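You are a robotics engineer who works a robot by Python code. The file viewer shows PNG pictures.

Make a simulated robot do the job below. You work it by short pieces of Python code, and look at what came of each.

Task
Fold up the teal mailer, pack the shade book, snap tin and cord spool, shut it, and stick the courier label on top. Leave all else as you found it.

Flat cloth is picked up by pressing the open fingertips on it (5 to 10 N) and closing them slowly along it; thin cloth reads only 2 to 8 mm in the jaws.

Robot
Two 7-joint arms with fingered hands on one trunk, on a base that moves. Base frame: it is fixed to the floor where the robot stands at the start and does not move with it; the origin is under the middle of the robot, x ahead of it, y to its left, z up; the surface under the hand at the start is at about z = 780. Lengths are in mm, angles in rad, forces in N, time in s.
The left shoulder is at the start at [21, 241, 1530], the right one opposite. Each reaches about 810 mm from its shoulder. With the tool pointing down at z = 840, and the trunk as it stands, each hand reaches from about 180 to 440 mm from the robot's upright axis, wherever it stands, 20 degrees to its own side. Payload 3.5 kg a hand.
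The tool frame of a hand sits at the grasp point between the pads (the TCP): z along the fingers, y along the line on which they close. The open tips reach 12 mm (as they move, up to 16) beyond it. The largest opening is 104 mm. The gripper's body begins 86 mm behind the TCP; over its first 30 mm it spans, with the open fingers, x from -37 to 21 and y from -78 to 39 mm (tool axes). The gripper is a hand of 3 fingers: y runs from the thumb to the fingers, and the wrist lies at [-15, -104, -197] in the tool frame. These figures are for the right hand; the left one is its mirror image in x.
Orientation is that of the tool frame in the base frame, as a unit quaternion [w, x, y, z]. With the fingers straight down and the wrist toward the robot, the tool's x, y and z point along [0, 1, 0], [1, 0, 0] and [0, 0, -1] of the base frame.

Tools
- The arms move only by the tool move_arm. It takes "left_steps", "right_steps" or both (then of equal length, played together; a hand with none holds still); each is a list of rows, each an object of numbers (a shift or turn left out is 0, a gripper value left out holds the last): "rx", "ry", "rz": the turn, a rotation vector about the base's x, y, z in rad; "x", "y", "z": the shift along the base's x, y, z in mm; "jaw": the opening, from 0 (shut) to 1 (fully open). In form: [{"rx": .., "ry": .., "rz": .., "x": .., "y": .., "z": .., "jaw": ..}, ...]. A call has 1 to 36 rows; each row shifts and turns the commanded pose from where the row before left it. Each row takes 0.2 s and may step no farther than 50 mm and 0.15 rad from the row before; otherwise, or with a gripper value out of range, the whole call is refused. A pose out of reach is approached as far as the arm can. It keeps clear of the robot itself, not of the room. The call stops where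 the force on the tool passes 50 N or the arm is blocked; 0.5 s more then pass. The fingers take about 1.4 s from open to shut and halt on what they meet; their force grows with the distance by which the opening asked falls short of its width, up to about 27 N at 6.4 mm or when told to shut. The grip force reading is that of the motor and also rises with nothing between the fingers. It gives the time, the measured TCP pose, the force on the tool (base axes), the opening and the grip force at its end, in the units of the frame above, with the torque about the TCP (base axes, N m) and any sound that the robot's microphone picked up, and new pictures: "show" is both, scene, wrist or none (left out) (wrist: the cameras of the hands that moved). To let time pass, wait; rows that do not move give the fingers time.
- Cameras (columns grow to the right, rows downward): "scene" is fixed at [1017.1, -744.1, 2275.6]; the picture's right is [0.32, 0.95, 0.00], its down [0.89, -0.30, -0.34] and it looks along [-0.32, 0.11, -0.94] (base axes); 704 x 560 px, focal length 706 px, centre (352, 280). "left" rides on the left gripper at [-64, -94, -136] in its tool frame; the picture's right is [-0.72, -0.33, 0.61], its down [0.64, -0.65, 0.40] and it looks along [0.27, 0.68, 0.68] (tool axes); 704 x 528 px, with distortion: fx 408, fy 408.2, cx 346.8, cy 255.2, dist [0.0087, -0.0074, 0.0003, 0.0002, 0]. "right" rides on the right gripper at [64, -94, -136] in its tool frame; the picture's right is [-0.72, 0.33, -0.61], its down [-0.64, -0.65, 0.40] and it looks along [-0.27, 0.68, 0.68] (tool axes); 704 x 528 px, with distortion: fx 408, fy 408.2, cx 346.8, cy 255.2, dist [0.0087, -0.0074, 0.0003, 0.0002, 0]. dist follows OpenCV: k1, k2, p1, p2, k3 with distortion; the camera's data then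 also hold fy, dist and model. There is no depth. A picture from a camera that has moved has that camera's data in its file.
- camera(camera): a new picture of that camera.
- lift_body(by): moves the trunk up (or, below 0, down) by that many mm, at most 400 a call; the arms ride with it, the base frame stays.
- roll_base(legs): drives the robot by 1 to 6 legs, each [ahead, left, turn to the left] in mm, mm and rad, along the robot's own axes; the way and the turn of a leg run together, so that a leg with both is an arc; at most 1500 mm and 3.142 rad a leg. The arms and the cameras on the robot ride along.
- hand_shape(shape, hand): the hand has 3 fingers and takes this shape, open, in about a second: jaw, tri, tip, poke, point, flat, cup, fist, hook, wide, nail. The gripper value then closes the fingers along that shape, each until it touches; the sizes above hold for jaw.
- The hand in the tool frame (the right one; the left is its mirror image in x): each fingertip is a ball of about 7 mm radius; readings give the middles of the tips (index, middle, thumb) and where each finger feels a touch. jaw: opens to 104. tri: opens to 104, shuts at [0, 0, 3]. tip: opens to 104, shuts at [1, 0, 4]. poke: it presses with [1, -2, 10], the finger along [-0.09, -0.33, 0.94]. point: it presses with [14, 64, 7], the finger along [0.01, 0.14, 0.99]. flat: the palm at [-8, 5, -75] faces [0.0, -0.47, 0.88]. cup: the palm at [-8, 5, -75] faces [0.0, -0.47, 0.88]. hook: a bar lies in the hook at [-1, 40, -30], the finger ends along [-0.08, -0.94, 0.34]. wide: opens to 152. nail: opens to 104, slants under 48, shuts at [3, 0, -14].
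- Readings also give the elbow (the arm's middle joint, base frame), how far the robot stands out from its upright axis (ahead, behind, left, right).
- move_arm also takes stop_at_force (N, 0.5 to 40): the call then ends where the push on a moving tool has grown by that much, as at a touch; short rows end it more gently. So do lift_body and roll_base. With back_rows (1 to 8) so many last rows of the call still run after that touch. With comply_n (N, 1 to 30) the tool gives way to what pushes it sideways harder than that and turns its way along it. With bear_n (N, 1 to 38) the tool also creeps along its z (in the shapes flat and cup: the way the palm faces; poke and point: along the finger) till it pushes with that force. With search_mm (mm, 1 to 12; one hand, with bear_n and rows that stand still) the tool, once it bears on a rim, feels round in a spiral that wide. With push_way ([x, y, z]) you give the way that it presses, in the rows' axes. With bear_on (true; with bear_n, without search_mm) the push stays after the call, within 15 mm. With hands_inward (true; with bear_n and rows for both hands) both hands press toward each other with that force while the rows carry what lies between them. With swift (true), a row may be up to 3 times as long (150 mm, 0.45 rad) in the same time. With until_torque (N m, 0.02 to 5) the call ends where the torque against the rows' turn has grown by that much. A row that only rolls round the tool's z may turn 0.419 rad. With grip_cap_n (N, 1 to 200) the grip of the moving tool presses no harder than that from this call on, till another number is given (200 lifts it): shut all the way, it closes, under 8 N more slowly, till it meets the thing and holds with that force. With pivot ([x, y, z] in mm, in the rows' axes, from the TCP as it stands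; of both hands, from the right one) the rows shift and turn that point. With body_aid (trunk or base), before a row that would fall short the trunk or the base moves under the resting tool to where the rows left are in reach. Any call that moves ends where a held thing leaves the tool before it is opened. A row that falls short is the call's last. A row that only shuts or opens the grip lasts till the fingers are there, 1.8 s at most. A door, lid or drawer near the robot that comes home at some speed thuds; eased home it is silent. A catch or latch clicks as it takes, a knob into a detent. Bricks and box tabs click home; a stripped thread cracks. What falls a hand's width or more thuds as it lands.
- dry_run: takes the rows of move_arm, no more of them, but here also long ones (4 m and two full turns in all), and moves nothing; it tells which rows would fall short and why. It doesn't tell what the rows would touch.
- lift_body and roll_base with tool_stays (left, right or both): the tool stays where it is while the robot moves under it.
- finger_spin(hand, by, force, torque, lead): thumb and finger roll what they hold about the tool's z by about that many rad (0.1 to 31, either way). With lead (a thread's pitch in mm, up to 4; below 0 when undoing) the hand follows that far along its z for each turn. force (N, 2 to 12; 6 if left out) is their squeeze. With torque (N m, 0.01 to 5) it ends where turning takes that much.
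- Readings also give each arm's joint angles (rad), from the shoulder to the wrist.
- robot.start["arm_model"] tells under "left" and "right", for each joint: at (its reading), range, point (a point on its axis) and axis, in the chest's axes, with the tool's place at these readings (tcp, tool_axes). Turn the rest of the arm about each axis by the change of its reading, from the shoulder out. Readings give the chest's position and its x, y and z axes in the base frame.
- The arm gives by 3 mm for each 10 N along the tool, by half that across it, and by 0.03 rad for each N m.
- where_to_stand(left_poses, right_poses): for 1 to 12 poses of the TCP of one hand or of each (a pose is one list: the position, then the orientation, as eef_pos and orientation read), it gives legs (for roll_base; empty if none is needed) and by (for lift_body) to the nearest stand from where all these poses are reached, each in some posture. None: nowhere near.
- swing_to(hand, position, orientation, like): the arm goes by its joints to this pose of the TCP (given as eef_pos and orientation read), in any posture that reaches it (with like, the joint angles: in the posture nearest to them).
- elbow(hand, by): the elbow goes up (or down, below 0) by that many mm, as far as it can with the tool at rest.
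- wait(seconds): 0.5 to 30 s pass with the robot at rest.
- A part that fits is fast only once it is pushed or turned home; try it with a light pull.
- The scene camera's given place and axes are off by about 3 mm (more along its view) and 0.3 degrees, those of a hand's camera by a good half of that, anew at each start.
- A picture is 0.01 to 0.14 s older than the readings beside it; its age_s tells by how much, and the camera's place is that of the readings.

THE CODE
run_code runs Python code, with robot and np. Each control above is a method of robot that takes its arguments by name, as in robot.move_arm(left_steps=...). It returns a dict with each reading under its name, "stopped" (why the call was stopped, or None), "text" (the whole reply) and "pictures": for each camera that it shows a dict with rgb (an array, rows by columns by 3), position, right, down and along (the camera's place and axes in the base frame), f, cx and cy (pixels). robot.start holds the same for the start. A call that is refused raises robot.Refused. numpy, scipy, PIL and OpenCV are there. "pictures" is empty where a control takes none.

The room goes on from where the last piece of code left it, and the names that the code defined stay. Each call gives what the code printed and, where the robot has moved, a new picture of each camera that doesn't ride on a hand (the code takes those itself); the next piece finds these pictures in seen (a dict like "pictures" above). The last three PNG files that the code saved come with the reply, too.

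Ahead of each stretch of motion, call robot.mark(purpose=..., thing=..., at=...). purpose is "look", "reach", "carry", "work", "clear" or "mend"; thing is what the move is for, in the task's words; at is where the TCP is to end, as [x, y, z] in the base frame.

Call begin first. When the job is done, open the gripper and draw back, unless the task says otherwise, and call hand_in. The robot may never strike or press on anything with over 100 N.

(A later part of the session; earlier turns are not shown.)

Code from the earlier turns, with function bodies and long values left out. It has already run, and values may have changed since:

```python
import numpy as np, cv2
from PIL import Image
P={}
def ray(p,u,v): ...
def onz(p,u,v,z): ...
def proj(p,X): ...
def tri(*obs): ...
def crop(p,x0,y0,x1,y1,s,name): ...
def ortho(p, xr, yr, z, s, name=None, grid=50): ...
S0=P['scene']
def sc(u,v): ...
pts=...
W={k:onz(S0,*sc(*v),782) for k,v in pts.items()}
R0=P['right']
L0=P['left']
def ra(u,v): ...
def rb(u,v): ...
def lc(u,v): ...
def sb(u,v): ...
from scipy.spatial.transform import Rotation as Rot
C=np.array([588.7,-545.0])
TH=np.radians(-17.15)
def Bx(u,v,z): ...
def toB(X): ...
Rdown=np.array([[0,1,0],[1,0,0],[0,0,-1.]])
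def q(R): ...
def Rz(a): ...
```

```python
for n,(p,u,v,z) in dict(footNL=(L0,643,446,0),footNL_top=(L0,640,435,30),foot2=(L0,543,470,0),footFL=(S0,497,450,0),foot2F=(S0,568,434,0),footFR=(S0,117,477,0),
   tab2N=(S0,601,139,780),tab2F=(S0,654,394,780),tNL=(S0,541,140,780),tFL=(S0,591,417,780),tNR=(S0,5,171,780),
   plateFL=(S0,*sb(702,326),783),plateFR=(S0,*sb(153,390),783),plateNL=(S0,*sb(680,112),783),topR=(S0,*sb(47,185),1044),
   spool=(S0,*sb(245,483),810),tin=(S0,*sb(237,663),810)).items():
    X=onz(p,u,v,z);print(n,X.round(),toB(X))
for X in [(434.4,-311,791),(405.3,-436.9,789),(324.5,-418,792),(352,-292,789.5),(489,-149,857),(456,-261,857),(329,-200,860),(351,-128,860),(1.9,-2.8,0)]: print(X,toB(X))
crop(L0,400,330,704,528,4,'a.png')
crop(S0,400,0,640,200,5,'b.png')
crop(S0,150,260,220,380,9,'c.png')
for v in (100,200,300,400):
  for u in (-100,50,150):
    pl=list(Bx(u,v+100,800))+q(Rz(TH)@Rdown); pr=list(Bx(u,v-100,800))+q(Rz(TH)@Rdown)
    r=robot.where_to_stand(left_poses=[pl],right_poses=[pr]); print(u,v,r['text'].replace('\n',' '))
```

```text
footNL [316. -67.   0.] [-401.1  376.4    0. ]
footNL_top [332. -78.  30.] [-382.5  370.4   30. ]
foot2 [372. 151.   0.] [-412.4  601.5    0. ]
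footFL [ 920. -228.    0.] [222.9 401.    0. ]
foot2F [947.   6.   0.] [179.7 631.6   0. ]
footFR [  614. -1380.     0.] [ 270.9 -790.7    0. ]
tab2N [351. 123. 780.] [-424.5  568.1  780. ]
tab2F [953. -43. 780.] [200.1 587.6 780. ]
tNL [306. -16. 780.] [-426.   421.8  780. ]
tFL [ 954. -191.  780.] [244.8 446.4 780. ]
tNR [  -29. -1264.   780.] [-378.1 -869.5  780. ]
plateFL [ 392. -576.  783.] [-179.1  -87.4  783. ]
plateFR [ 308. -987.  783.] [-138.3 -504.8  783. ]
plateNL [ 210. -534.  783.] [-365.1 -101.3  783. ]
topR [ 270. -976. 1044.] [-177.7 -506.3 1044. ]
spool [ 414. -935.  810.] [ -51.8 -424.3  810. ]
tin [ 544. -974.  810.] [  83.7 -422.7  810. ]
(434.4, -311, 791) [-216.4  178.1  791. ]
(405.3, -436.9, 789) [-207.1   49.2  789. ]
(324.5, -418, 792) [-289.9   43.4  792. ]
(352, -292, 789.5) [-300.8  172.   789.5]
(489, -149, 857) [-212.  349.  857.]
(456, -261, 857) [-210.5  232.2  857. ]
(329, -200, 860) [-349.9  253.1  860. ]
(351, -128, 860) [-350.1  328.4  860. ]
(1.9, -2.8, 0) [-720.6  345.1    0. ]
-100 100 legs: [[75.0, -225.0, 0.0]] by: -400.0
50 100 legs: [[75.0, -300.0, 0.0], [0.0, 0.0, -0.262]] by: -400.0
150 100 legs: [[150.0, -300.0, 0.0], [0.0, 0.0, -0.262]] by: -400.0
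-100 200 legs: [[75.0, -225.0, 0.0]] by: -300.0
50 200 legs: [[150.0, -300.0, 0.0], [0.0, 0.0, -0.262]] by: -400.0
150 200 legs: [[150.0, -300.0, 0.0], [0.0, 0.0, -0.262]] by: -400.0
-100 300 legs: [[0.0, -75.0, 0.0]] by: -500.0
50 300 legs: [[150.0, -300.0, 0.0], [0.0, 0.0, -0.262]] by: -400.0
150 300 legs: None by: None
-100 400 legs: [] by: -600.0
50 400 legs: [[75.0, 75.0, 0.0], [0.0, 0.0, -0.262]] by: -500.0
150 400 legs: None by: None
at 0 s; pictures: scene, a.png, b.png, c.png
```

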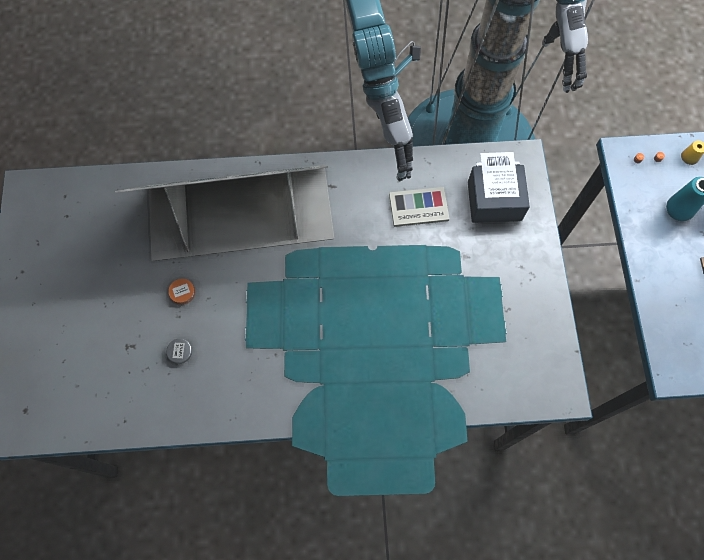

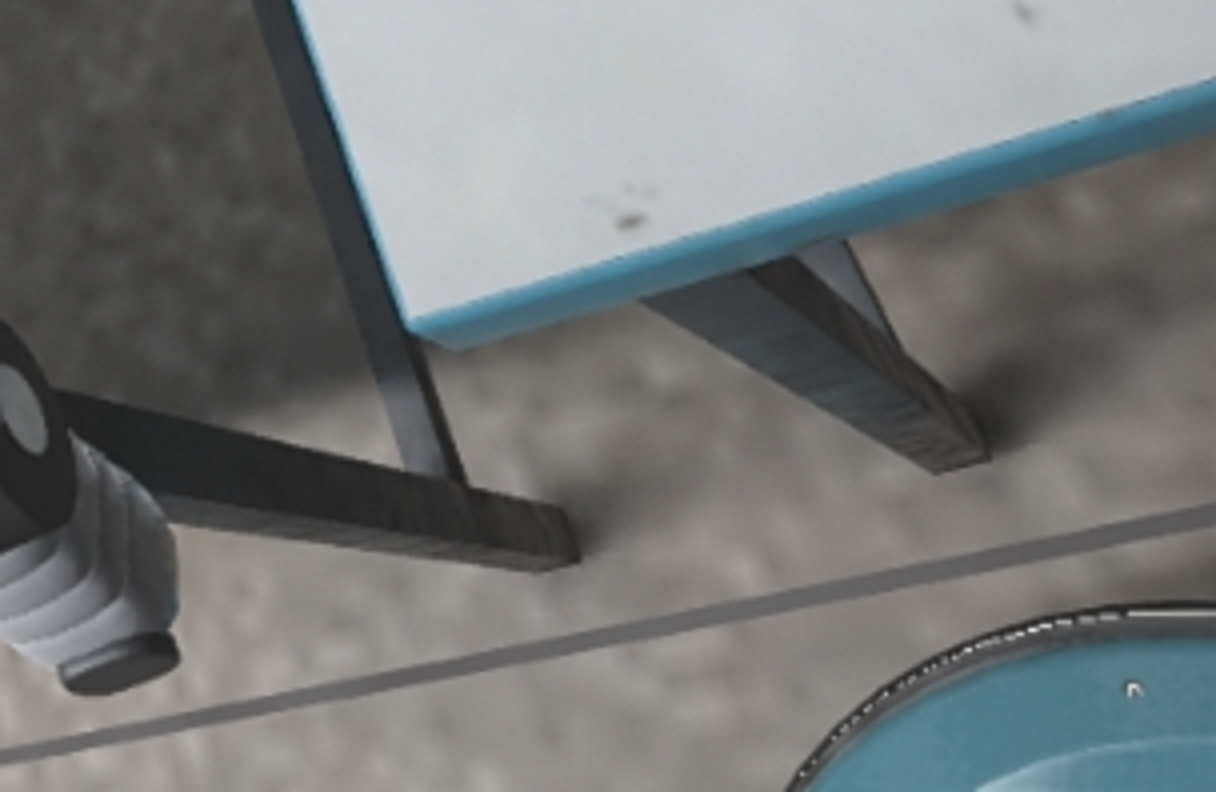

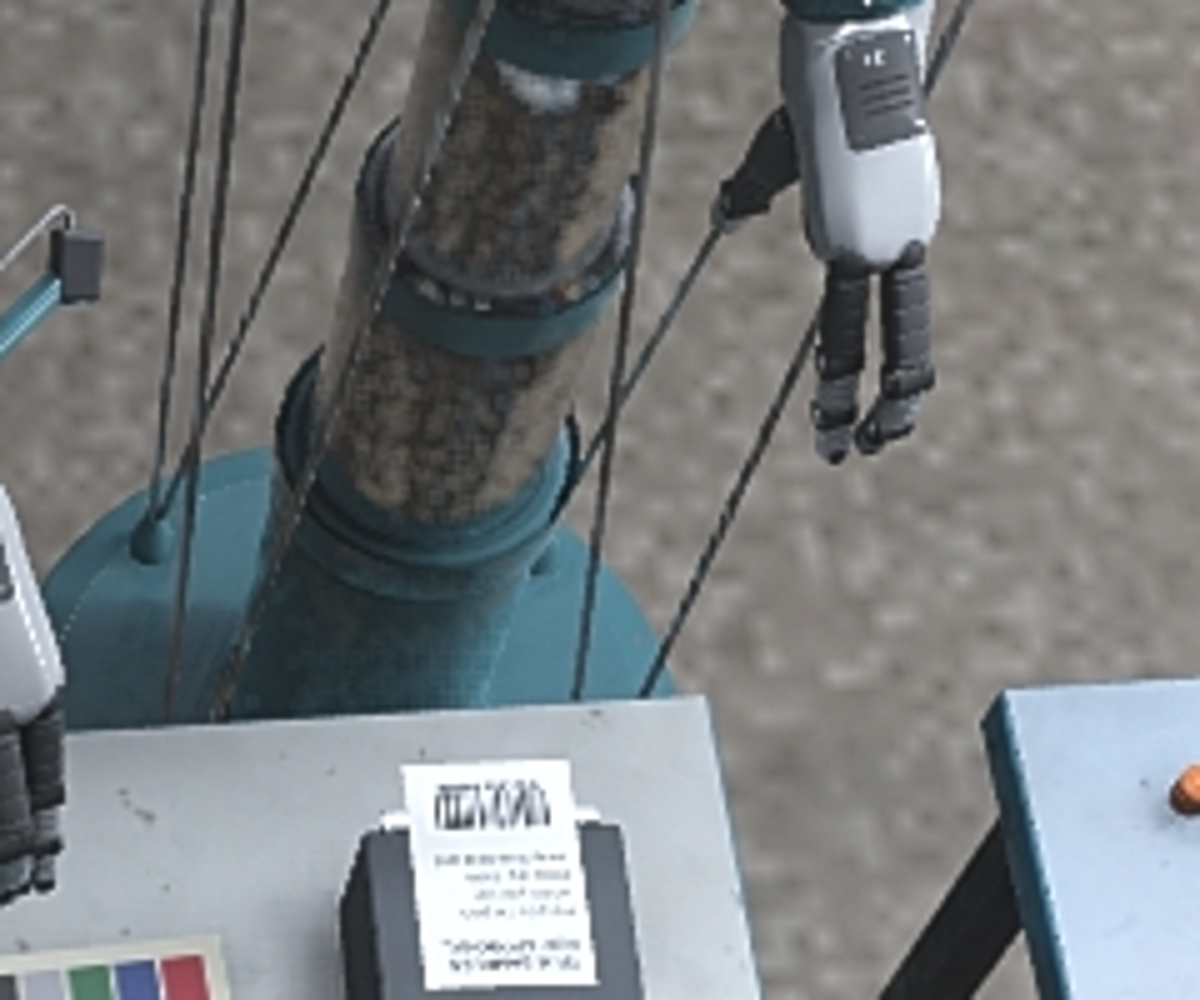

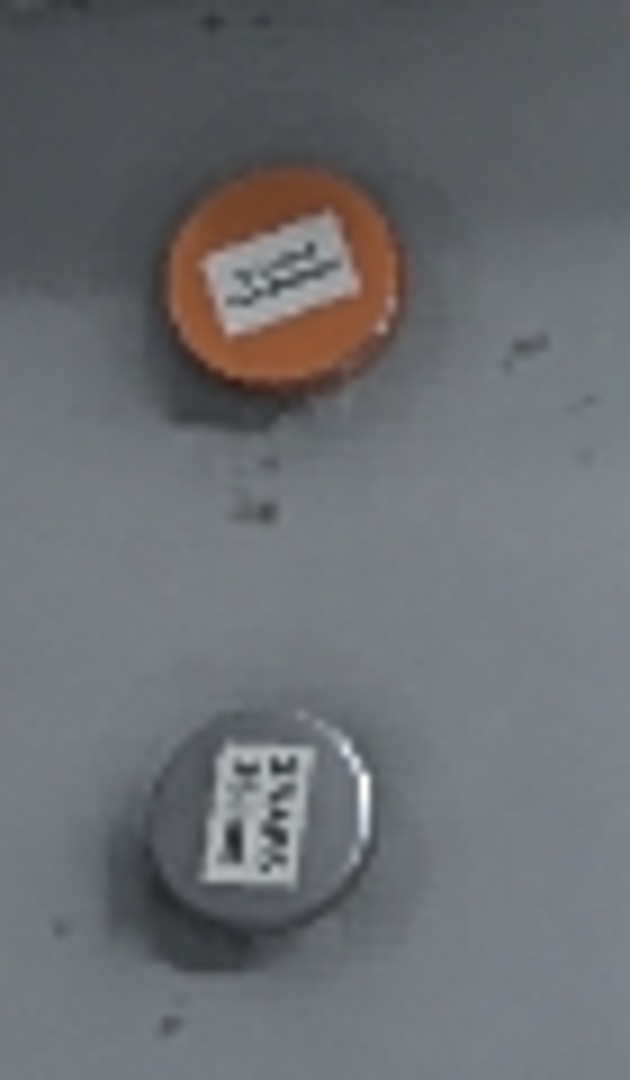

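```python
src='''
import numpy as np
from scipy.spatial.transform import Rotation as Rot, Slerp
RB=Rz(TH)
def rv(a): return Rot.from_rotvec(a).as_matrix()
def ori(yaw=0,pitch=0,roll=0):
    # in box-start frame B; degrees
    return Rz(np.radians(yaw))@rv([np.radians(roll),0,0])@rv([0,-np.radians(pitch),0])@Rdown
def b2w(p): return Bx(p[0],p[1],p[2])
def w2b(X):
    d=RB.T@(np.array(X,float)-np.array([C[0],C[1],0])); return d
def qR(qq): return Rot.from_quat([qq[1],qq[2],qq[3],qq[0]]).as_matrix()
ST={'r':robot.start}
def pose(h,r=None):
    r=r or ST['r']; return w2b(r[h+'_eef_pos']),RB.T@qR(r[h+'_orientation'])
def ypr(R):
    M=R@Rdown.T; y,r_,p=Rot.from_matrix(M).as_euler('ZXY',degrees=True); return np.round([y,-p,r_],1)
AM=robot.start['arm_model']
def fk(h,qj):
    m=AM[h];R=np.eye(3);t=np.zeros(3);pts=[];ax=[]
    for i in range(7):
        p=np.array(m['point'][i]);a=np.array(m['axis'][i]);a=a/np.linalg.norm(a)
        pw=R@p+t;aw=R@a;pts.append(pw);ax.append(aw)
        D=rv(aw*(qj[i]-m['at'][i]));R=D@R;t=D@(t-pw)+pw
    return R@np.array(m['tcp'])+t,R@np.array(m['tool_axes']).T,np.array(pts),np.array(ax)
def chest(r=None):
    r=r or ST['r']; return w2b(r['chest position']),RB.T@np.array(r['chest axes']).T
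def ikstep(h,qj,p,R,ch,it=20):
    c,A=ch;pc=A.T@(p-c);Rc=A.T@R;qj=np.array(qj,float);rg=np.array(AM[h]['range'])
    for k in range(it):
        t,Rt,pts,ax=fk(h,qj)
        e=np.r_[(pc-t)/300,Rot.from_matrix(Rc@Rt.T).as_rotvec()]
        if np.linalg.norm(e)<1e-4:break
        J=np.vstack([np.cross(ax,t-pts).T/300,ax.T])
        qj=np.clip(qj+J.T@np.linalg.solve(J@J.T+1e-3*np.eye(6),e),rg[:,0],rg[:,1])
    return qj,np.linalg.norm(e[:3])*300
def links(h,qj,ch):
    t,Rt,pts,ax=fk(h,qj);c,A=ch
    f=lambda x:A@x+c
    sx=1 if h=='right' else -1
    return dict(sh=f(pts[1]),el=f(pts[3]),wr=f(pts[5]),tcp=f(t),cam=f(t+Rt@np.array([64*sx,-94,-136])),palm=f(t+Rt@np.array([-8*sx,-20,-100])))
_a,_b=np.meshgrid(np.linspace(0,1,30),np.linspace(0,1,45))
BT0=np.array([-221,-92,1044.]);BT1=np.array([-178,-506,1044.]);BB0=np.array([-365,-101,783.])
BOARD=(BT0+_b.ravel()[:,None]*(BT1-BT0)+_a.ravel()[:,None]*(BB0-BT0))
def segd(Pts,a,b):
    d=b-a;s=np.clip((Pts-a)@d/(d@d),0,1);return np.linalg.norm(Pts-a-s[:,None]*d,axis=1).min()
def clear(h,qj,ch):
    L=links(h,qj,ch)
    return min(segd(BOARD,L['sh'],L['el'])-50,segd(BOARD,L['el'],L['wr'])-45,segd(BOARD,L['wr'],L['palm'])-40,segd(BOARD,L['palm'],L['tcp'])-30,segd(BOARD,L['wr'],L['cam'])-22)
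def show(r=None,hs=('left','right')):
    r=r or ST['r']
    print('t',r['clock'],'stopped:',r['stopped'],{k:r[k] for k in r if 'sound' in k or 'heard' in k})
    for h in hs:
        p,R=pose(h,r)
        print(h[0].upper(),p.round(1),'ypr',ypr(R),'F',(RB.T@np.array(r[h+'_ft_force'])).round(1),'w',r[h+'_width'],'gf',r[h+'_finger_force'],r[h+'_shape'],'el',w2b(r[h+'_elbow']).round(),'clr',round(clear(h,r[h+'_joint angles'],chest(r))))
        print('   tips',[(p+R@np.array(t)).round(1).tolist() for t in r[h+'_fingertips']],'q',np.round(r[h+'_joint angles'],2).tolist())
    known=set(robot.start.keys())
    ex={k:v for k,v in r.items() if k not in known}
    if ex: print('   extra',ex)
CMD={}
def sync(h=None):
    for k in ([h] if h else ['left','right']): CMD[k]=pose(k)
def seg(p0,R0,p1,R1,n):
    d=Rot.from_matrix(R1@R0.T).as_rotvec()
    return [(p0+(p1-p0)*(i+1)/n,rv(d*(i+1)/n)@R0) for i in range(n)]
def nseg(p0,R0,p1,R1,step,rstep=0.13):
    return max(1,int(np.ceil(max(np.linalg.norm(p1-p0)/step,Rot.from_matrix(R1@R0.T).magnitude()/rstep)-1e-6)))
def path(h,wps,step=40):
    # wps: (pos or None, R or None, jaw or None[, step]) -> list of (p,R,jaw)
    p0,R0=CMD[h];out=[]
    for w in wps:
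        p1=p0 if w[0] is None else np.array(w[0],float);R1=R0 if (len(w)<2 or w[1] is None) else w[1]
        j=w[2] if len(w)>2 else None;st=w[3] if len(w)>3 else step
        for k,(p,R) in enumerate(seg(p0,R0,p1,R1,nseg(p0,R0,p1,R1,st))): out.append((p,R,j))
        p0,R0=p1,R1
    return out
def torows(h,pl):
    p0,R0=CMD[h];rows=[]
    for p,R,j in pl:
        d=RB@(p-p0);r=RB@Rot.from_matrix(R@R0.T).as_rotvec()
        row=dict(x=float(d[0]),y=float(d[1]),z=float(d[2]),rx=float(r[0]),ry=float(r[1]),rz=float(r[2]))
        if j is not None: row['jaw']=float(j)
        rows.append(row);p0,R0=p,R
    return rows
def stretch(h,pl,n):
    if len(pl)==n: return pl
    full=[(CMD[h][0],CMD[h][1],None)]+pl;out=[]
    for i in range(n):
        s=(i+1)*len(pl)/n;k=min(int(np.ceil(s-1e-9)),len(pl));f=s-(k-1)
        a,b=full[k-1],full[k]
        out.append((a[0]+(b[0]-a[0])*f,rv(Rot.from_matrix(b[1]@a[1].T).as_rotvec()*f)@a[1],b[2]))
    return out
def predict(h,pl,ch=None,qj=None):
    ch=ch or chest();qj=ST['r'][h+'_joint angles'] if qj is None else qj;cl=[];er=[]
    for p,R,j in pl:
        qj,e=ikstep(h,qj,p,R,ch);cl.append(round(clear(h,qj,ch)));er.append(round(e))
    L=links(h,qj,ch)
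    print(h,'pred clr',cl,'maxerr',max(er),'elbow',L['el'].round(),'q',qj.round(2),'sh-wr',round(np.linalg.norm(L['sh']-L['wr'])))
    return qj
def go(L=None,R=None,step=40,dry=False,quiet=False,**kw):
    pls={}
    if L is not None: pls['left']=path('left',L,step)
    if R is not None: pls['right']=path('right',R,step)
    n=max(len(v) for v in pls.values())
    pls={h:stretch(h,v,n) for h,v in pls.items()}
    args={h+'_steps':torows(h,v) for h,v in pls.items()}
    if dry:
        for h,v in pls.items(): predict(h,v)
        r=robot.dry_run(**args);print(n,'rows;',r['text']);return r
    r=robot.move_arm(**args,**kw);ST['r']=r
    for h,v in pls.items():
        if r['stopped'] or 'bear_n' in kw or 'comply_n' in kw: sync(h)
        else: CMD[h]=(v[-1][0],v[-1][1])
    if not quiet: show(r,tuple(pls))
    return r
def do(r,resync=True):
    ST['r']=r
    if resync: sync()
    show(r);return r
def mark(purpose,thing,at): robot.mark(purpose=purpose,thing=thing,at=[float(x) for x in b2w(at)])
def cam(c,name=None):
    p=robot.camera(camera=c)['pictures'][c]
    if name: Image.fromarray(p['rgb']).save(name)
    return p
'''
open('lib.py','w').write(src);exec(src)
sync();show()
for uv in [(935,472),(990,458)]: print(w2b(onz(L0,400+uv[0]/4,330+uv[1]/4,0)).round())
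ch0=chest();print(ch0)
STAND=np.array([-532,128.]);DZ=-310
chT=(np.array([STAND[0],STAND[1],1530.7+DZ]),np.eye(3))
def via(p,R): # pose now that rides to (p,R) after drive and lowering
    A=Rz(-TH+0.002); return np.array([ch0[0][0],ch0[0][1],ch0[0][2]])+A@(np.array(p,float)-chT[0]),A@R
pL,RL=via((-35,70,870),ori(-55));pR,RR=via((-225,20,930),ori(0))
print(pL,pR)
go(L=[(pL,RL,0.7)],R=[(pR,RR,None)],dry=True)
ql=predict('left',path('left',[(pL,RL)]));qr=predict('right',path('right',[(pR,RR)]))
print(clear('right',qr,chT),links('right',qr,chT),clear('left',ql,chT))
```

```text
t 0.0 stopped: None {}
L [-442.9  387.  1053. ] ypr [17.1  0.1 -0.1] F [-0.4 -0.8 -0.8] w 103.7 gf 0.0 jaw el [-729.  585. 1231.] clr 486
   tips [[-386.0, 398.2, 1050.1], [-389.8, 415.0, 1048.1], [-500.0, 370.0, 1050.8]] q [0.11, 0.04, -1.16, 1.74, -0.48, -1.48, 1.15]
R [-256.7   41.6 1039.2] ypr [17.2 -0.  -0.2] F [0.4 0.3 0.2] w 103.5 gf 0.1 jaw el [-629.  -41. 1274.] clr 106
   tips [[-202.6, 64.3, 1036.0], [-197.7, 48.1, 1034.4], [-313.3, 23.7, 1037.5]] q [-0.27, 0.54, 0.21, 1.7, 0.65, -0.87, -0.14]
[-402.  395.    0.]
[-400.  367.    0.]
(array([-721.24521568,  346.84543944, 1530.7       ]), array([[ 0.95553605, -0.2948743 ,  0.00343993],
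       [ 0.2948743 ,  0.95553605,  0.00106155],
       [-0.0036    ,  0.        ,  1.        ]]))
[-229.42433505  438.9607008  1180.        ] [-396.02453067  334.82437276 1240.        ]
left pred clr [491, 491, 491, 492, 493, 496, 500, 505, 511, 518] maxerr 0 elbow [-544.  653. 1345.] q [ 0.86  0.08 -0.96  1.28  0.77 -1.12 -0.08] sh-wr 499
right pred clr [141, 176, 211, 247, 284, 321, 359, 396, 434, 449] maxerr 0 elbow [-616.  150. 1229.] q [-0.   -0.02 -0.56  2.51 -0.37 -1.92  0.32] sh-wr 237
10 rows; every row is in reach
left fingertips at the last pose, as now bent (base frame): [[527.0, -109.0, 1176.0], [542.0, -100.0, 1175.0], [465.0, -9.0, 1177.0]]
right fingertips at the last pose, as now bent (base frame): [[367.0, -103.0, 1237.0], [368.0, -120.0, 1236.0], [250.0, -110.0, 1238.0]]
left pred clr [491, 491, 491, 493, 497, 502, 509, 518] maxerr 0 elbow [-544.  653. 1345.] q [ 0.86  0.08 -0.96  1.28  0.77 -1.12 -0.08] sh-wr 499
right pred clr [141, 176, 211, 247, 284, 321, 359, 396, 434, 449] maxerr 0 elbow [-616.  150. 1229.] q [-0.   -0.02 -0.56  2.51 -0.37 -1.92  0.32] sh-wr 237
66.13384843401822 {'sh': array([-512. , -112.5, 1220.7]), 'el': array([-488.6340552 ,  -91.22454879,  919.38405798]), 'wr': array([-328.95393128,    5.28029726, 1127.96166941]), 'tcp': array([-223.74321073,   20.61476821,  931.10809532]), 'cam': array([-318.36073172,   84.42588442, 1066.76967861]), 'palm': array([-244.08709697,   12.57412522, 1031.03614194])} 199.47802986132396
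at 0 s; pictures: scene
```

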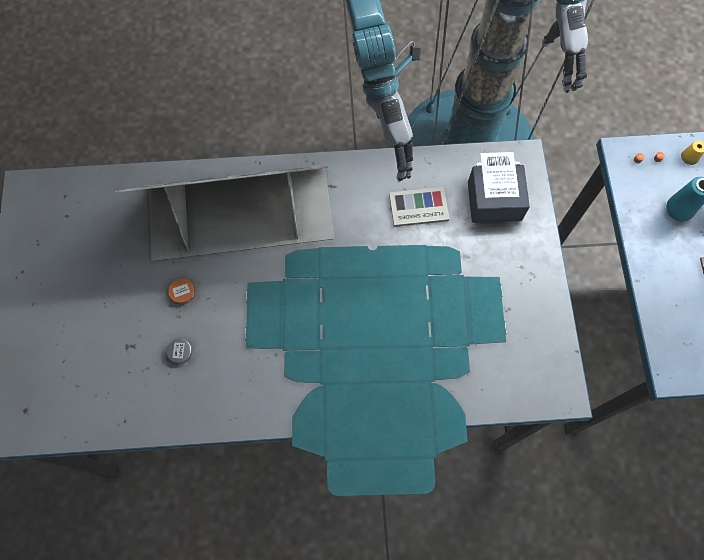

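```python
DZ=-270
chT=(np.array([STAND[0],STAND[1],1530.7+DZ]),np.eye(3))
pL,RL=via((5,80,870),ori(-35,20));pR,RR=via((-195,20,940),ori(0,15))
go(L=[(pL,RL,0.0)],R=[(pR,RR,0.4)],dry=True)
mark('reach','teal mailer',pL)
r=go(L=[(pL,RL,0.0)],R=[(pR,RR,0.4)],step=48)
print(r['text'])
print(clear('right',r['right_joint angles'],chT),links('right',r['right_joint angles'],chT))
tw=Bx(STAND[0],STAND[1],0);print(tw)
```

```text
left pred clr [490, 492, 493, 495, 497, 502, 507, 514, 522, 531] maxerr 0 elbow [-582.  675. 1314.] q [ 0.73  0.19 -1.1   1.33  0.25 -0.64  0.56] sh-wr 493
right pred clr [141, 175, 209, 244, 280, 315, 351, 387, 423, 459] maxerr 0 elbow [-719.  155. 1243.] q [-0.34 -0.15 -0.46  2.43 -0.5  -1.26  0.18] sh-wr 257
10 rows; every row is in reach
left fingertips at the last pose, as now bent (base frame): [[581.0, -84.0, 1156.0], [592.0, -71.0, 1155.0], [494.0, -16.0, 1117.0]]
right fingertips at the last pose, as now bent (base frame): [[395.0, -103.0, 1222.0], [397.0, -120.0, 1221.0], [282.0, -110.0, 1192.0]]
t 2.3 stopped: None {}
L [-194.4  460.1 1139. ] ypr [-17.8  20.    0.2] F [ 0.9 -0.1 -0.2] w 41.7 gf 0.2 jaw el [-582.  674. 1315.] clr 531
   tips [[-170.0, 446.9, 1144.8], [-165.3, 462.4, 1144.8], [-219.1, 468.8, 1125.5]] q [0.73, 0.19, -1.1, 1.32, 0.25, -0.64, 0.56]
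R [-367.9  341.4 1211.1] ypr [17.2 15.3  0.2] F [-0.2 -0.1  0.1] w 40.6 gf 0.0 jaw el [-632.   75. 1232.] clr 431
   tips [[-342.8, 355.0, 1214.4], [-337.8, 339.2, 1214.9], [-393.0, 332.9, 1200.9]] q [-0.12, 0.21, -0.66, 2.44, -0.46, -1.47, 0.58]
   extra {"left joints allow a turn about the tool's z of": [0.349, -0.873], "right joints allow a turn about the tool's z of": [0.0, -5.76]}
clock: 2.3
left_eef_pos: [538.6, -48.0, 1139.0]
left_orientation: [0.153, 0.873, 0.455, 0.082]
left_ft_force: [0.8, -0.4, -0.2]
left_moment: [0.0, 0.02, 0.03]
left_width: 41.7
left_finger_force: 0.2
left_shape: jaw
left_fingertips: [[-5.1, 27.6, 3.9], [11.1, 27.4, 3.8], [0.7, -29.2, 3.7]]
left_joint angles: [0.73, 0.187, -1.103, 1.321, 0.246, -0.642, 0.562]
left_elbow: [231.4, 271.0, 1315.2]
right_eef_pos: [337.8, -110.3, 1211.1]
right_orientation: [0.093, 0.701, 0.701, 0.095]
right_ft_force: [-0.2, 0.0, 0.1]
right_moment: [-0.04, -0.01, 0.01]
right_width: 40.6
right_finger_force: 0.0
right_shape: jaw
right_fingertips: [[5.6, 27.9, 4.2], [-11.0, 28.1, 3.7], [-0.7, -28.2, 2.9]]
right_joint angles: [-0.12, 0.209, -0.658, 2.436, -0.459, -1.468, 0.583]
right_elbow: [6.4, -287.2, 1231.6]
left joints allow a turn about the tool's z of: [0.349, -0.873]
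right joints allow a turn about the tool's z of: [0.0, -5.76]
trunk travel left (down, up): [-624.0, 130.0]
robot x, y, heading: [1.8, -2.8, 0.002]
stands out: [590.0, 240.0, 345.0, 360.0]
chest position: [0.1, -0.5, 1529.9]
chest axes: [[1.0, 0.0, -0.0032], [0.0, 1.0, 0.0001], [0.0032, -0.0001, 1.0]]
63.676699076668925 {'sh': array([-512. , -112.5, 1260.7]), 'el': array([-525.24804471, -157.89473663,  961.44495946]), 'wr': array([-346.65274178,    3.23937174, 1104.46535819]), 'tcp': array([-193.60931352,   18.66411731,  941.99683396]), 'cam': array([-320.2277715 ,   82.49574802, 1048.4002551 ]), 'palm': array([-239.38436941,   10.47692701, 1033.11079733])}
[ 118.09873057 -265.81825775    0.        ]
at 2 s; pictures: scene
```

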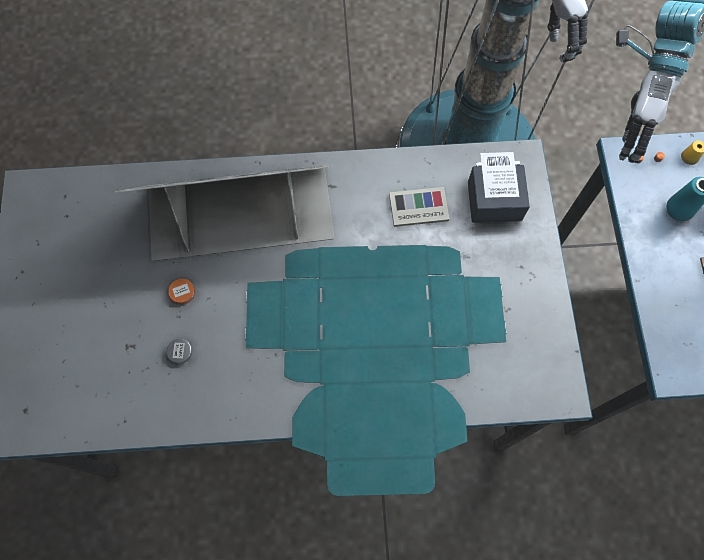

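```python
mark('reach','teal mailer',(5,80,1140))
r=do(robot.roll_base(legs=[[40,-200,TH-0.002]]))
x,y,hd=r['robot x, y, heading'];print(x,y,hd,w2b([x,y,0]))
d=Rz(-hd)@(tw-np.array([x,y,0]));print(d)
if not r['stopped']:
    r=do(robot.roll_base(legs=[[float(d[0]),float(d[1]),0]]))
    x,y,hd=r['robot x, y, heading'];print(x,y,hd,w2b([x,y,0]),chest())
```

```text
t 4.9 stopped: None {}
L [-116.4  108.7 1138.8] ypr [-34.9  20.2   0.2] F [0.2 0.3 0.7] w 0.2 gf 27.0 jaw el [-424.  428. 1313.] clr 216
   tips [[-116.6, 101.9, 1136.0], [-108.1, 117.8, 1136.1], [-116.7, 111.7, 1137.3]] q [0.73, 0.19, -1.1, 1.32, 0.25, -0.64, 0.56]
R [-317.5   47.6 1210.6] ypr [-0.2 15.1  0.2] F [ 0.7 -0.4  0.6] w 40.6 gf 0.1 jaw el [-650. -129. 1230.] clr 206
   tips [[-289.4, 53.1, 1213.8], [-289.4, 36.5, 1214.3], [-343.9, 47.0, 1200.5]] q [-0.12, 0.21, -0.65, 2.44, -0.46, -1.47, 0.58]
13.4 -200.8 -0.304 [-651.21562492  159.25432446    0.        ]
[119.36046731 -30.69652857   0.        ]
t 9.9 stopped: stopped in leg 1: the robot was blocked (the scanner: something stands in the base's way); the commanded pose is now the measured one {}
L [ -25.9   84.8 1139.6] ypr [-35.   20.1   0.2] F [-0.5 -0.5 -0.2] w 0.2 gf 27.3 jaw el [-331.  403. 1315.] clr 251
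   tips [[-26.3, 78.3, 1137.0], [-18.7, 91.9, 1137.4], [-24.7, 85.6, 1138.6]] q [0.73, 0.19, -1.1, 1.32, 0.25, -0.64, 0.56]
R [-225.8   23.3 1209. ] ypr [-0.2 15.1  0.2] F [-0.1 -0.1  0.2] w 40.6 gf 0.1 jaw el [-560. -153. 1230.] clr 171
   tips [[-197.7, 28.7, 1212.2], [-197.7, 12.1, 1212.7], [-252.3, 22.7, 1198.9]] q [-0.12, 0.21, -0.65, 2.44, -0.46, -1.47, 0.58]
   extra {'stops so far': 1, 'stopped in leg 1': "the robot was blocked (the scanner: something stands in the base's way); the commanded pose is now the measured one"}
85.5 -250.6 -0.304 [-567.63673541  132.92906608    0.        ] (array([-562.53469342,  133.35234792, 1530.        ]), array([[ 1.00002017e+00,  3.57888513e-03,  3.66873791e-03],
       [-3.57888513e-03,  1.00002017e+00, -1.90296078e-05],
       [-3.70000000e-03,  0.00000000e+00,  1.00000000e+00]]))
at 10 s; pictures: scene
```

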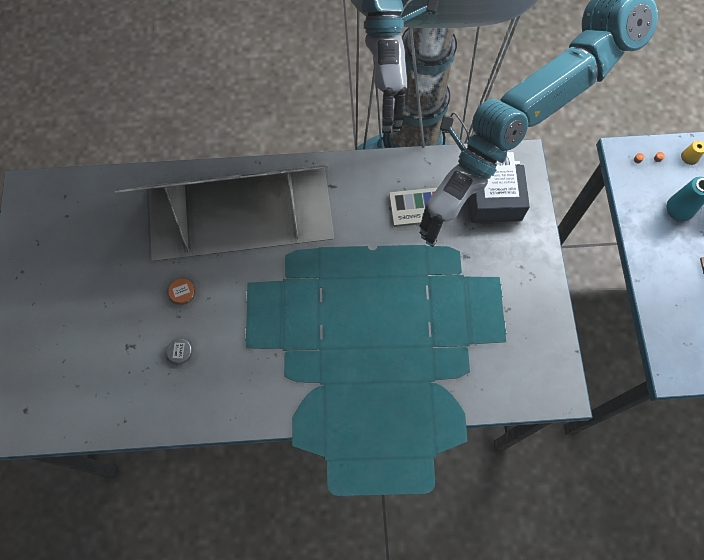

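```python
mark('reach','teal mailer',(-26,85,850))
r=do(robot.lift_body(by=-290));print(chest(),r['trunk travel left (down, up)'])
go(L=[((15,75,800),ori(-35,20))],dry=True)
L1=cam('left','l.png');R1=cam('right','r.png')
```

```text
t 13.9 stopped: None {}
L [-24.4  84.5 849.7] ypr [-34.9  20.2   0.2] F [ 0.1 -0.1 -0.5] w 0.2 gf 27.2 jaw el [-355.  385.  976.] clr 201
   tips [[-24.8, 77.9, 847.1], [-17.2, 91.5, 847.6], [-23.3, 85.3, 848.7]] q [0.56, 0.1, -0.79, 1.5, 0.17, -0.78, 0.26]
R [-225.1   23.9  911.2] ypr [-0.2 13.9  0.1] F [-1.4  0.6 -0.5] w 40.6 gf 0.1 jaw el [-559. -151.  942.] clr 71
   tips [[-196.9, 29.4, 913.8], [-196.9, 12.8, 914.3], [-251.7, 23.3, 901.6]] q [-0.14, 0.22, -0.69, 2.5, -0.53, -1.45, 0.58]
   extra {'stops so far': 1}
(array([-527.48815255,  134.74876222, 1239.8       ]), array([[ 9.94800174e-01,  3.57888513e-03,  1.01526135e-01],
       [-3.61995255e-03,  1.00002017e+00, -3.79422723e-04],
       [-1.01600000e-01,  0.00000000e+00,  9.94800000e-01]])) [-334.0, 420.0]
left pred clr [210, 223] maxerr 0 elbow [-329.  354.  994.] q [ 0.67  0.   -0.82  1.09  0.23 -0.52  0.2 ] sh-wr 525
2 rows; every row is in reach
left fingertips at the last pose, as now bent (base frame): [[622.0, -484.0, 797.0], [633.0, -473.0, 797.0], [625.0, -477.0, 799.0]]
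at 14 s; pictures: scene, l.png, r.png
```

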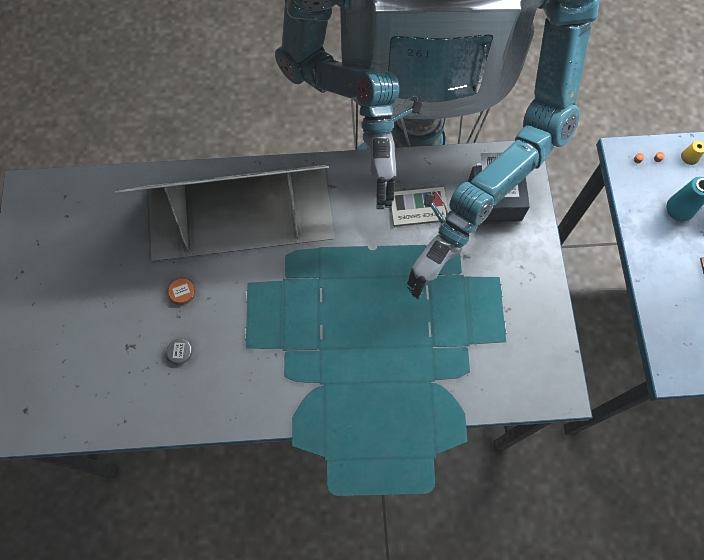

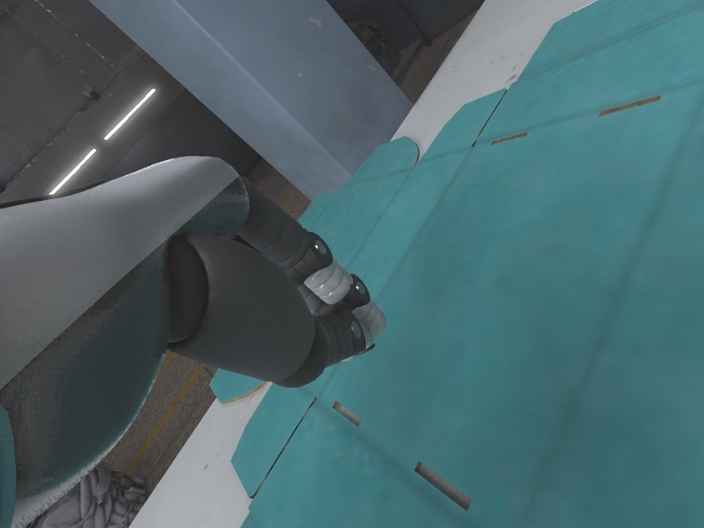

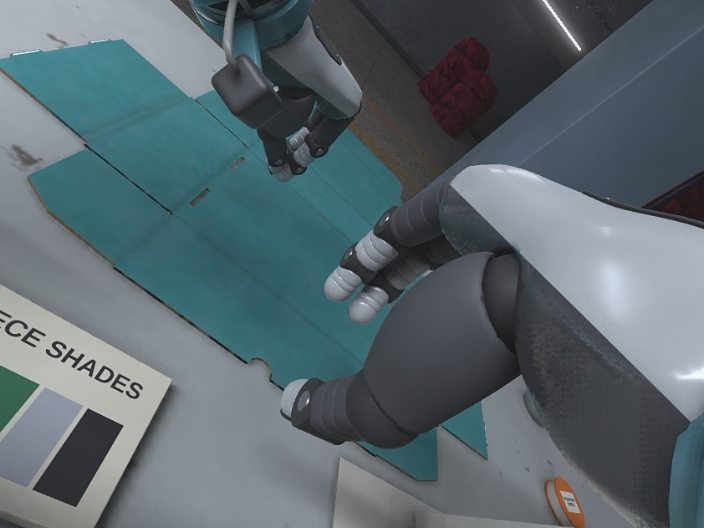

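```python
mark('reach','teal mailer',(15,70,791))
go(L=[((15,70,803),ori(-35,20))])
r=go(L=[((15,70,785),None)],step=6,stop_at_force=5)
print(r['text'])
```

```text
t 14.8 stopped: None {}
L [ 15.1  71.  803.7] ypr [-35.1  20.   -0. ] F [-0.3  0.   0. ] w 0.2 gf 26.8 jaw el [-328.  352.  996.] clr 219
   tips [[14.7, 64.5, 801.1], [22.3, 78.1, 801.5], [16.3, 71.8, 802.7]] q [0.67, -0.01, -0.82, 1.1, 0.23, -0.54, 0.2]
   extra {"left joints allow a turn about the tool's z of": [0.349, -0.349], 'stops so far': 1}
t 16.1 stopped: stopped in row 3 (left hand): the force on the tool changed by as much as was asked; the commanded pose now lies on the row's line, as far along as the tool got {}
L [ 15.2  68.5 793.6] ypr [-35.   19.9   0.1] F [-0.2 -0.3  0.3] w 0.2 gf 27.1 jaw el [-329.  346.  998.] clr 222
   tips [[14.7, 62.0, 791.0], [22.4, 75.6, 791.4], [16.3, 69.3, 792.6]] q [0.67, -0.02, -0.82, 1.05, 0.22, -0.5, 0.2]
   extra {"left joints allow a turn about the tool's z of": [0.175, -0.175], 'stops so far': 1, 'stopped in row 3 (left hand)': "the force on the tool changed by as much as was asked; the commanded pose now lies on the row's line, as far along as the tool got"}
clock: 16.1
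left_eef_pos: [623.4, -484.0, 793.6]
left_orientation: [0.163, 0.932, 0.319, 0.057]
left_ft_force: [-0.3, -0.2, 0.3]
left_moment: [-0.01, -0.02, 0.02]
left_width: 0.2
left_finger_force: 27.1
left_shape: jaw
left_fingertips: [[-5.6, 2.3, 3.6], [9.9, 1.0, 2.7], [1.3, 0.1, 1.1]]
left_joint angles: [0.67, -0.021, -0.817, 1.049, 0.225, -0.496, 0.195]
left_elbow: [376.3, -117.3, 998.1]
right_eef_pos: [380.1, -456.3, 911.2]
right_orientation: [0.097, 0.8, 0.588, 0.072]
right_ft_force: [0.3, 0.1, 0.0]
right_moment: [-0.01, -0.04, 0.01]
right_width: 40.6
right_finger_force: 0.0
right_shape: jaw
right_fingertips: [[5.6, 27.9, 4.2], [-11.0, 28.1, 3.7], [-0.7, -28.2, 2.9]]
right_joint angles: [-0.138, 0.22, -0.689, 2.501, -0.527, -1.454, 0.583]
right_elbow: [9.7, -524.7, 941.9]
left joints allow a turn about the tool's z of: [0.175, -0.175]
trunk travel left (down, up): [-334.0, 420.0]
robot x, y, heading: [85.5, -250.7, -0.304]
stands out: [616.0, 240.0, 304.0, 363.0]
chest position: [124.2, -260.6, 1239.6]
chest axes: [[0.9495, -0.2969, -0.1014], [0.2984, 0.9544, 0.0], [0.0968, -0.0302, 0.9948]]
stops so far: 1
stopped in row 3 (left hand): the force on the tool changed by as much as was asked; the commanded pose now lies on the row's line, as far along as the tool got
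at 16 s; pictures: scene
```

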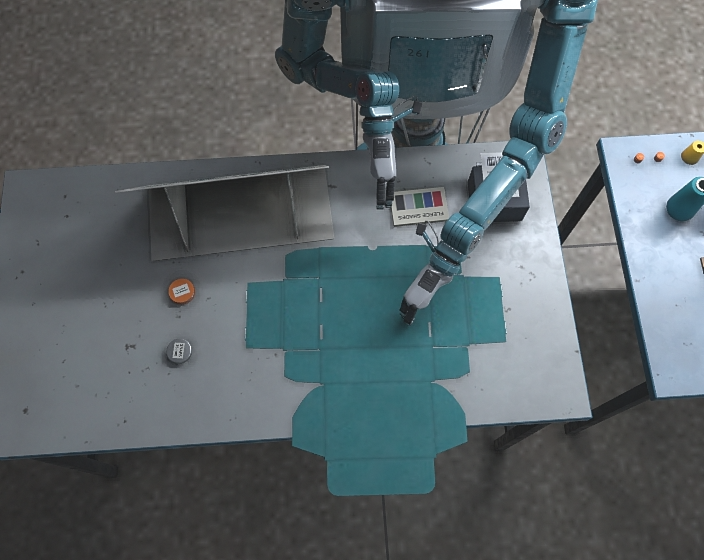

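```python
mark('carry','teal mailer',(10,280,791))
p,R=CMD['left']
r=go(L=[(p+[0,0,-1],None),(p+[-5,210,-1],None)],step=18,bear_n=10,push_way=[0,0,-1],bear_on=True)
print(r['text'][-500:])
```

```text
t 19.1 stopped: None {}
L [ 11.  275.8 792.7] ypr [-35.3  20.7   0.1] F [ 0.1 -3.1 10.6] w 0.2 gf 27.0 jaw el [-350.  519. 1024.] clr 402
   tips [[11.3, 267.3, 790.0], [17.3, 280.1, 790.5], [10.8, 275.3, 792.4]] q [0.68, 0.58, -0.98, 1.34, 0.84, -0.33, -0.04]
   extra {'left_still pressing with': 10, "left joints allow a turn about the tool's z of": [0.0, -1.047], 'stops so far': 1}
7.9, 4.2], [-11.0, 28.1, 3.7], [-0.7, -28.2, 2.9]]
right_joint angles: [-0.138, 0.22, -0.689, 2.499, -0.527, -1.452, 0.585]
right_elbow: [9.7, -524.7, 941.9]
left joints allow a turn about the tool's z of: [0.0, -1.047]
trunk travel left (down, up): [-334.0, 420.0]
robot x, y, heading: [85.5, -250.6, -0.304]
stands out: [608.0, 240.0, 462.0, 363.0]
chest position: [123.9, -261.5, 1240.3]
chest axes: [[0.9496, -0.2968, -0.1009], [0.2984, 0.9545, 0.0003], [0.0962, -0.0304, 0.9949]]
stops so far: 1
at 19 s; pictures: scene
```

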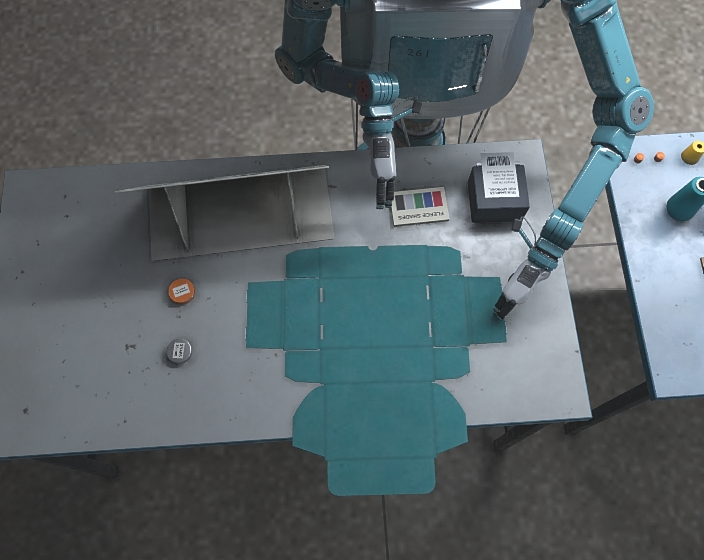

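```python
print(r['text'])
L1=cam('left');R1=cam('right','r.png')
crop(L1,250,200,450,420,5,'l.png')
crop(R0,220,400,340,528,7,'a.png')
```

```text
clock: 19.1
left_eef_pos: [680.5, -284.7, 792.7]
left_orientation: [0.17, 0.931, 0.316, 0.059]
left_ft_force: [-0.8, -3.0, 10.6]
left_still pressing with: 10
left_moment: [0.0, -0.07, 0.0]
left_width: 0.2
left_finger_force: 27.0
left_shape: jaw
left_fingertips: [[-6.8, 3.9, 4.3], [7.2, 1.7, 3.0], [-0.5, 0.0, 0.3]]
left_joint angles: [0.679, 0.576, -0.976, 1.337, 0.845, -0.326, -0.037]
left_elbow: [407.3, 53.9, 1023.9]
right_eef_pos: [379.7, -456.3, 911.3]
right_orientation: [0.097, 0.8, 0.588, 0.073]
right_ft_force: [-0.3, -0.4, 0.7]
right_moment: [0.0, 0.02, 0.0]
right_width: 40.6
right_finger_force: 0.0
right_shape: jaw
right_fingertips: [[5.6, 27.9, 4.2], [-11.0, 28.1, 3.7], [-0.7, -28.2, 2.9]]
right_joint angles: [-0.138, 0.22, -0.689, 2.499, -0.527, -1.452, 0.585]
right_elbow: [9.7, -524.7, 941.9]
left joints allow a turn about the tool's z of: [0.0, -1.047]
trunk travel left (down, up): [-334.0, 420.0]
robot x, y, heading: [85.5, -250.6, -0.304]
stands out: [608.0, 240.0, 462.0, 363.0]
chest position: [123.9, -261.5, 1240.3]
chest axes: [[0.9496, -0.2968, -0.1009], [0.2984, 0.9545, 0.0003], [0.0962, -0.0304, 0.9949]]
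stops so far: 1
at 19 s; pictures: r.png, l.png, a.png
```

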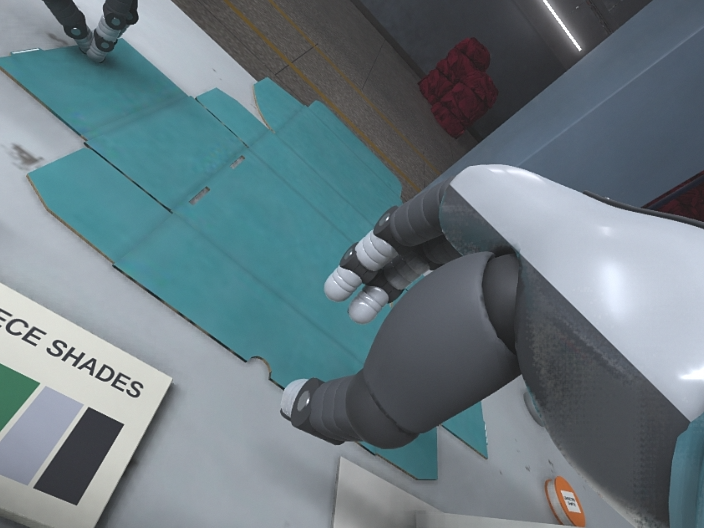

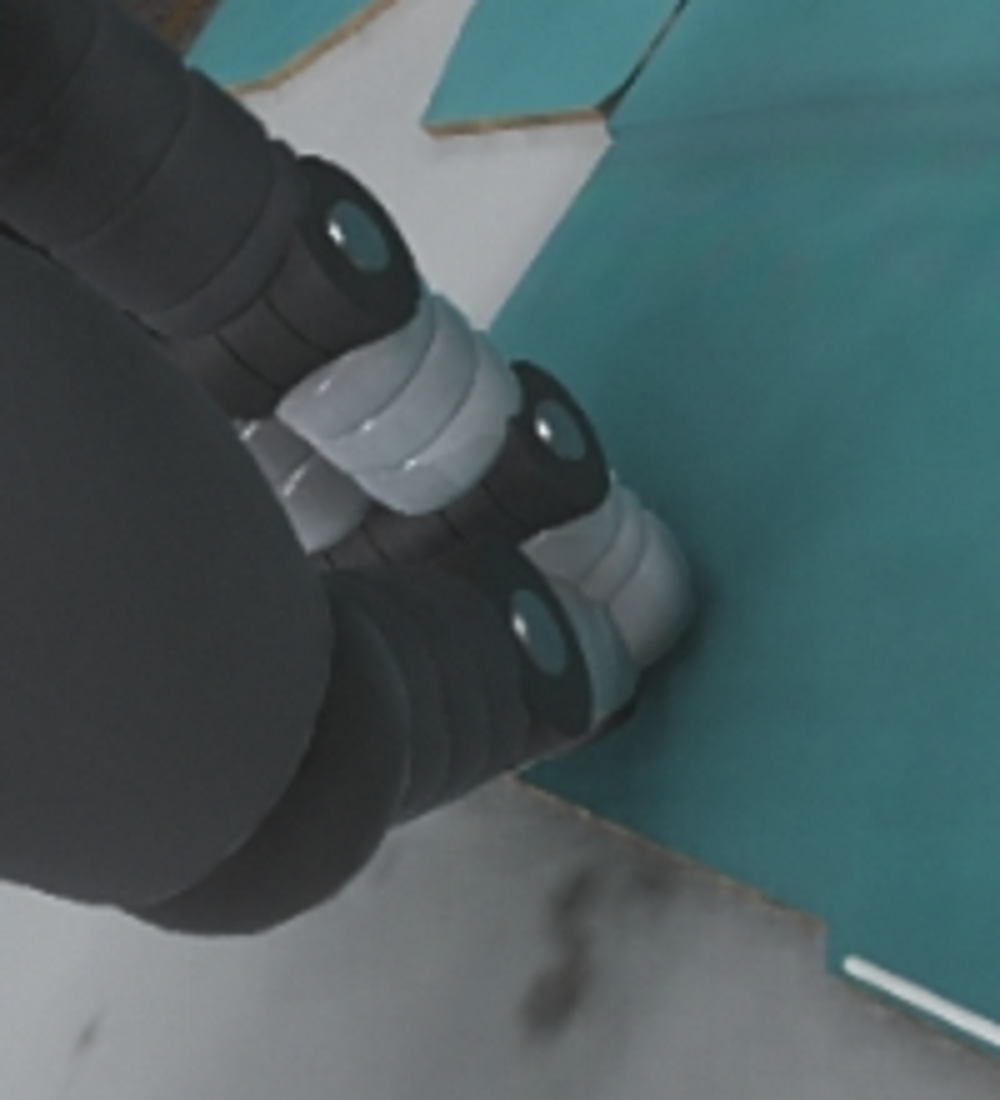

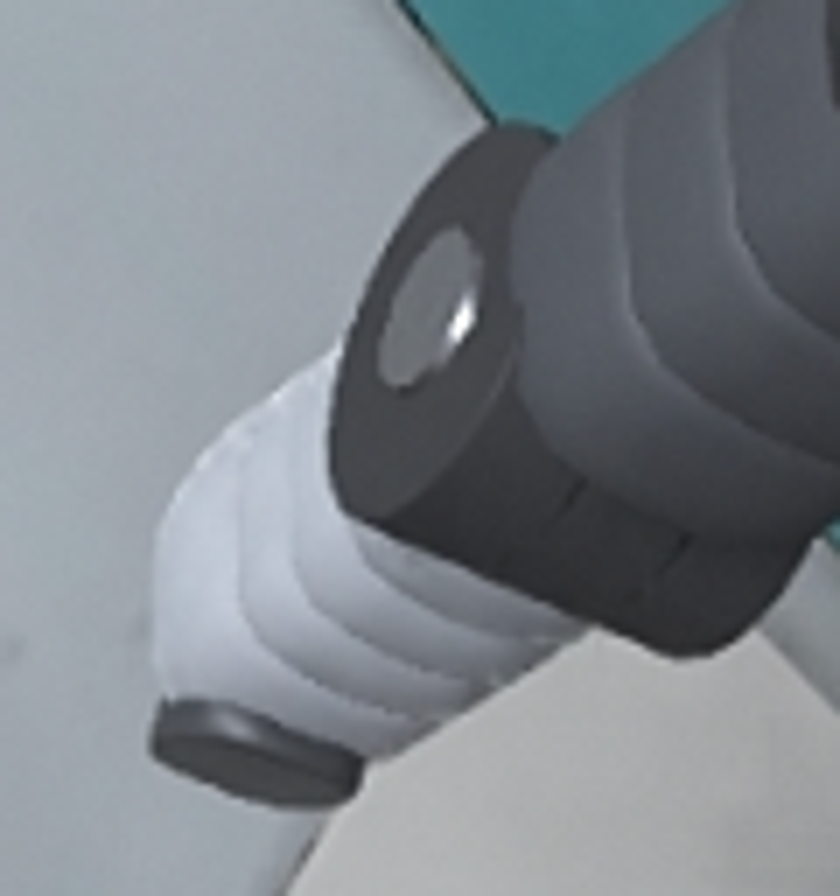

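```python
mark('mend','teal mailer',(20,65,792))
go(L=[((14,170,815),ori(-35,25))],step=40)
do(robot.hand_shape(shape='poke',hand='left'))
go(L=[((22,65,802),ori(-35,25))],step=40)
r=go(L=[((22,65,785),None)],step=6,stop_at_force=4)
L1=cam('left','l.png');R1=cam('right','r.png')
```

```text
t 20.3 stopped: None {}
L [ 13.5 173.6 810.7] ypr [-34.9  24.3  -0. ] F [-1.  -0.3 -0.5] w 0.2 gf 27.1 jaw el [-351.  441.  985.] clr 308
   tips [[11.2, 167.8, 807.6], [21.8, 183.4, 807.5], [15.9, 175.4, 812.0]] q [0.59, 0.3, -0.81, 1.34, 0.46, -0.44, 0.1]
   extra {"left joints allow a turn about the tool's z of": [0.175, -0.524], 'stops so far': 1}
t 21.9 stopped: None {}
L [ 14.4 172.  810.7] ypr [-34.9  24.2  -0.1] F [-1.   0.1 -0.7] w 0.2 gf 0.0 poke el [-350.  442.  990.] clr 307
   tips [[18.1, 167.8, 809.1], [2.7, 191.4, 850.5], [-4.1, 172.1, 845.0]] q [0.6, 0.3, -0.81, 1.34, 0.46, -0.45, 0.1]
R [-225.2   23.3  911.1] ypr [-0.2 13.9  0.1] F [-0.1 -0.  -0.9] w 40.6 gf 0.0 jaw el [-559. -151.  942.] clr 71
   tips [[-197.1, 28.8, 913.7], [-197.1, 12.2, 914.2], [-251.9, 22.7, 901.5]] q [-0.14, 0.22, -0.69, 2.5, -0.53, -1.45, 0.58]
   extra {'stops so far': 1}
t 23.1 stopped: None {}
L [ 19.8  64.6 798. ] ypr [-34.8  24.6   0.1] F [-0.5  0.  -0.1] w 0.2 gf 0.0 poke el [-335.  345.  990.] clr 222
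   tips [[19.9, 62.0, 794.7], [7.0, 84.8, 839.4], [1.0, 70.7, 833.4]] q [0.64, -0.03, -0.78, 1.04, 0.18, -0.4, 0.19]
   extra {"left joints allow a turn about the tool's z of": [0.349, -0.175], 'stops so far': 1}
t 24.4 stopped: stopped in row 3 (left hand): the force on the tool changed by as much as was asked; the commanded pose now lies on the row's line, as far along as the tool got {}
L [ 20.5  65.6 792.1] ypr [-35.1  25.1   0.1] F [-1.2 -0.1  0.9] w 0.2 gf 0.0 poke el [-333.  346.  992.] clr 226
   tips [[20.8, 62.0, 789.2], [7.5, 86.0, 833.3], [1.4, 72.0, 827.4]] q [0.66, -0.02, -0.83, 1.0, 0.17, -0.36, 0.25]
   extra {'left_touch': [[-2.5, 0.1, 9.6], None, None], "left joints allow a turn about the tool's z of": [0.349, -0.175], 'stops so far': 1, 'stopped in row 3 (left hand)': "the force on the tool changed by as much as was asked; the commanded pose now lies on the row's line, as far along as the tool got"}
at 24 s; pictures: scene, l.png, r.png
```

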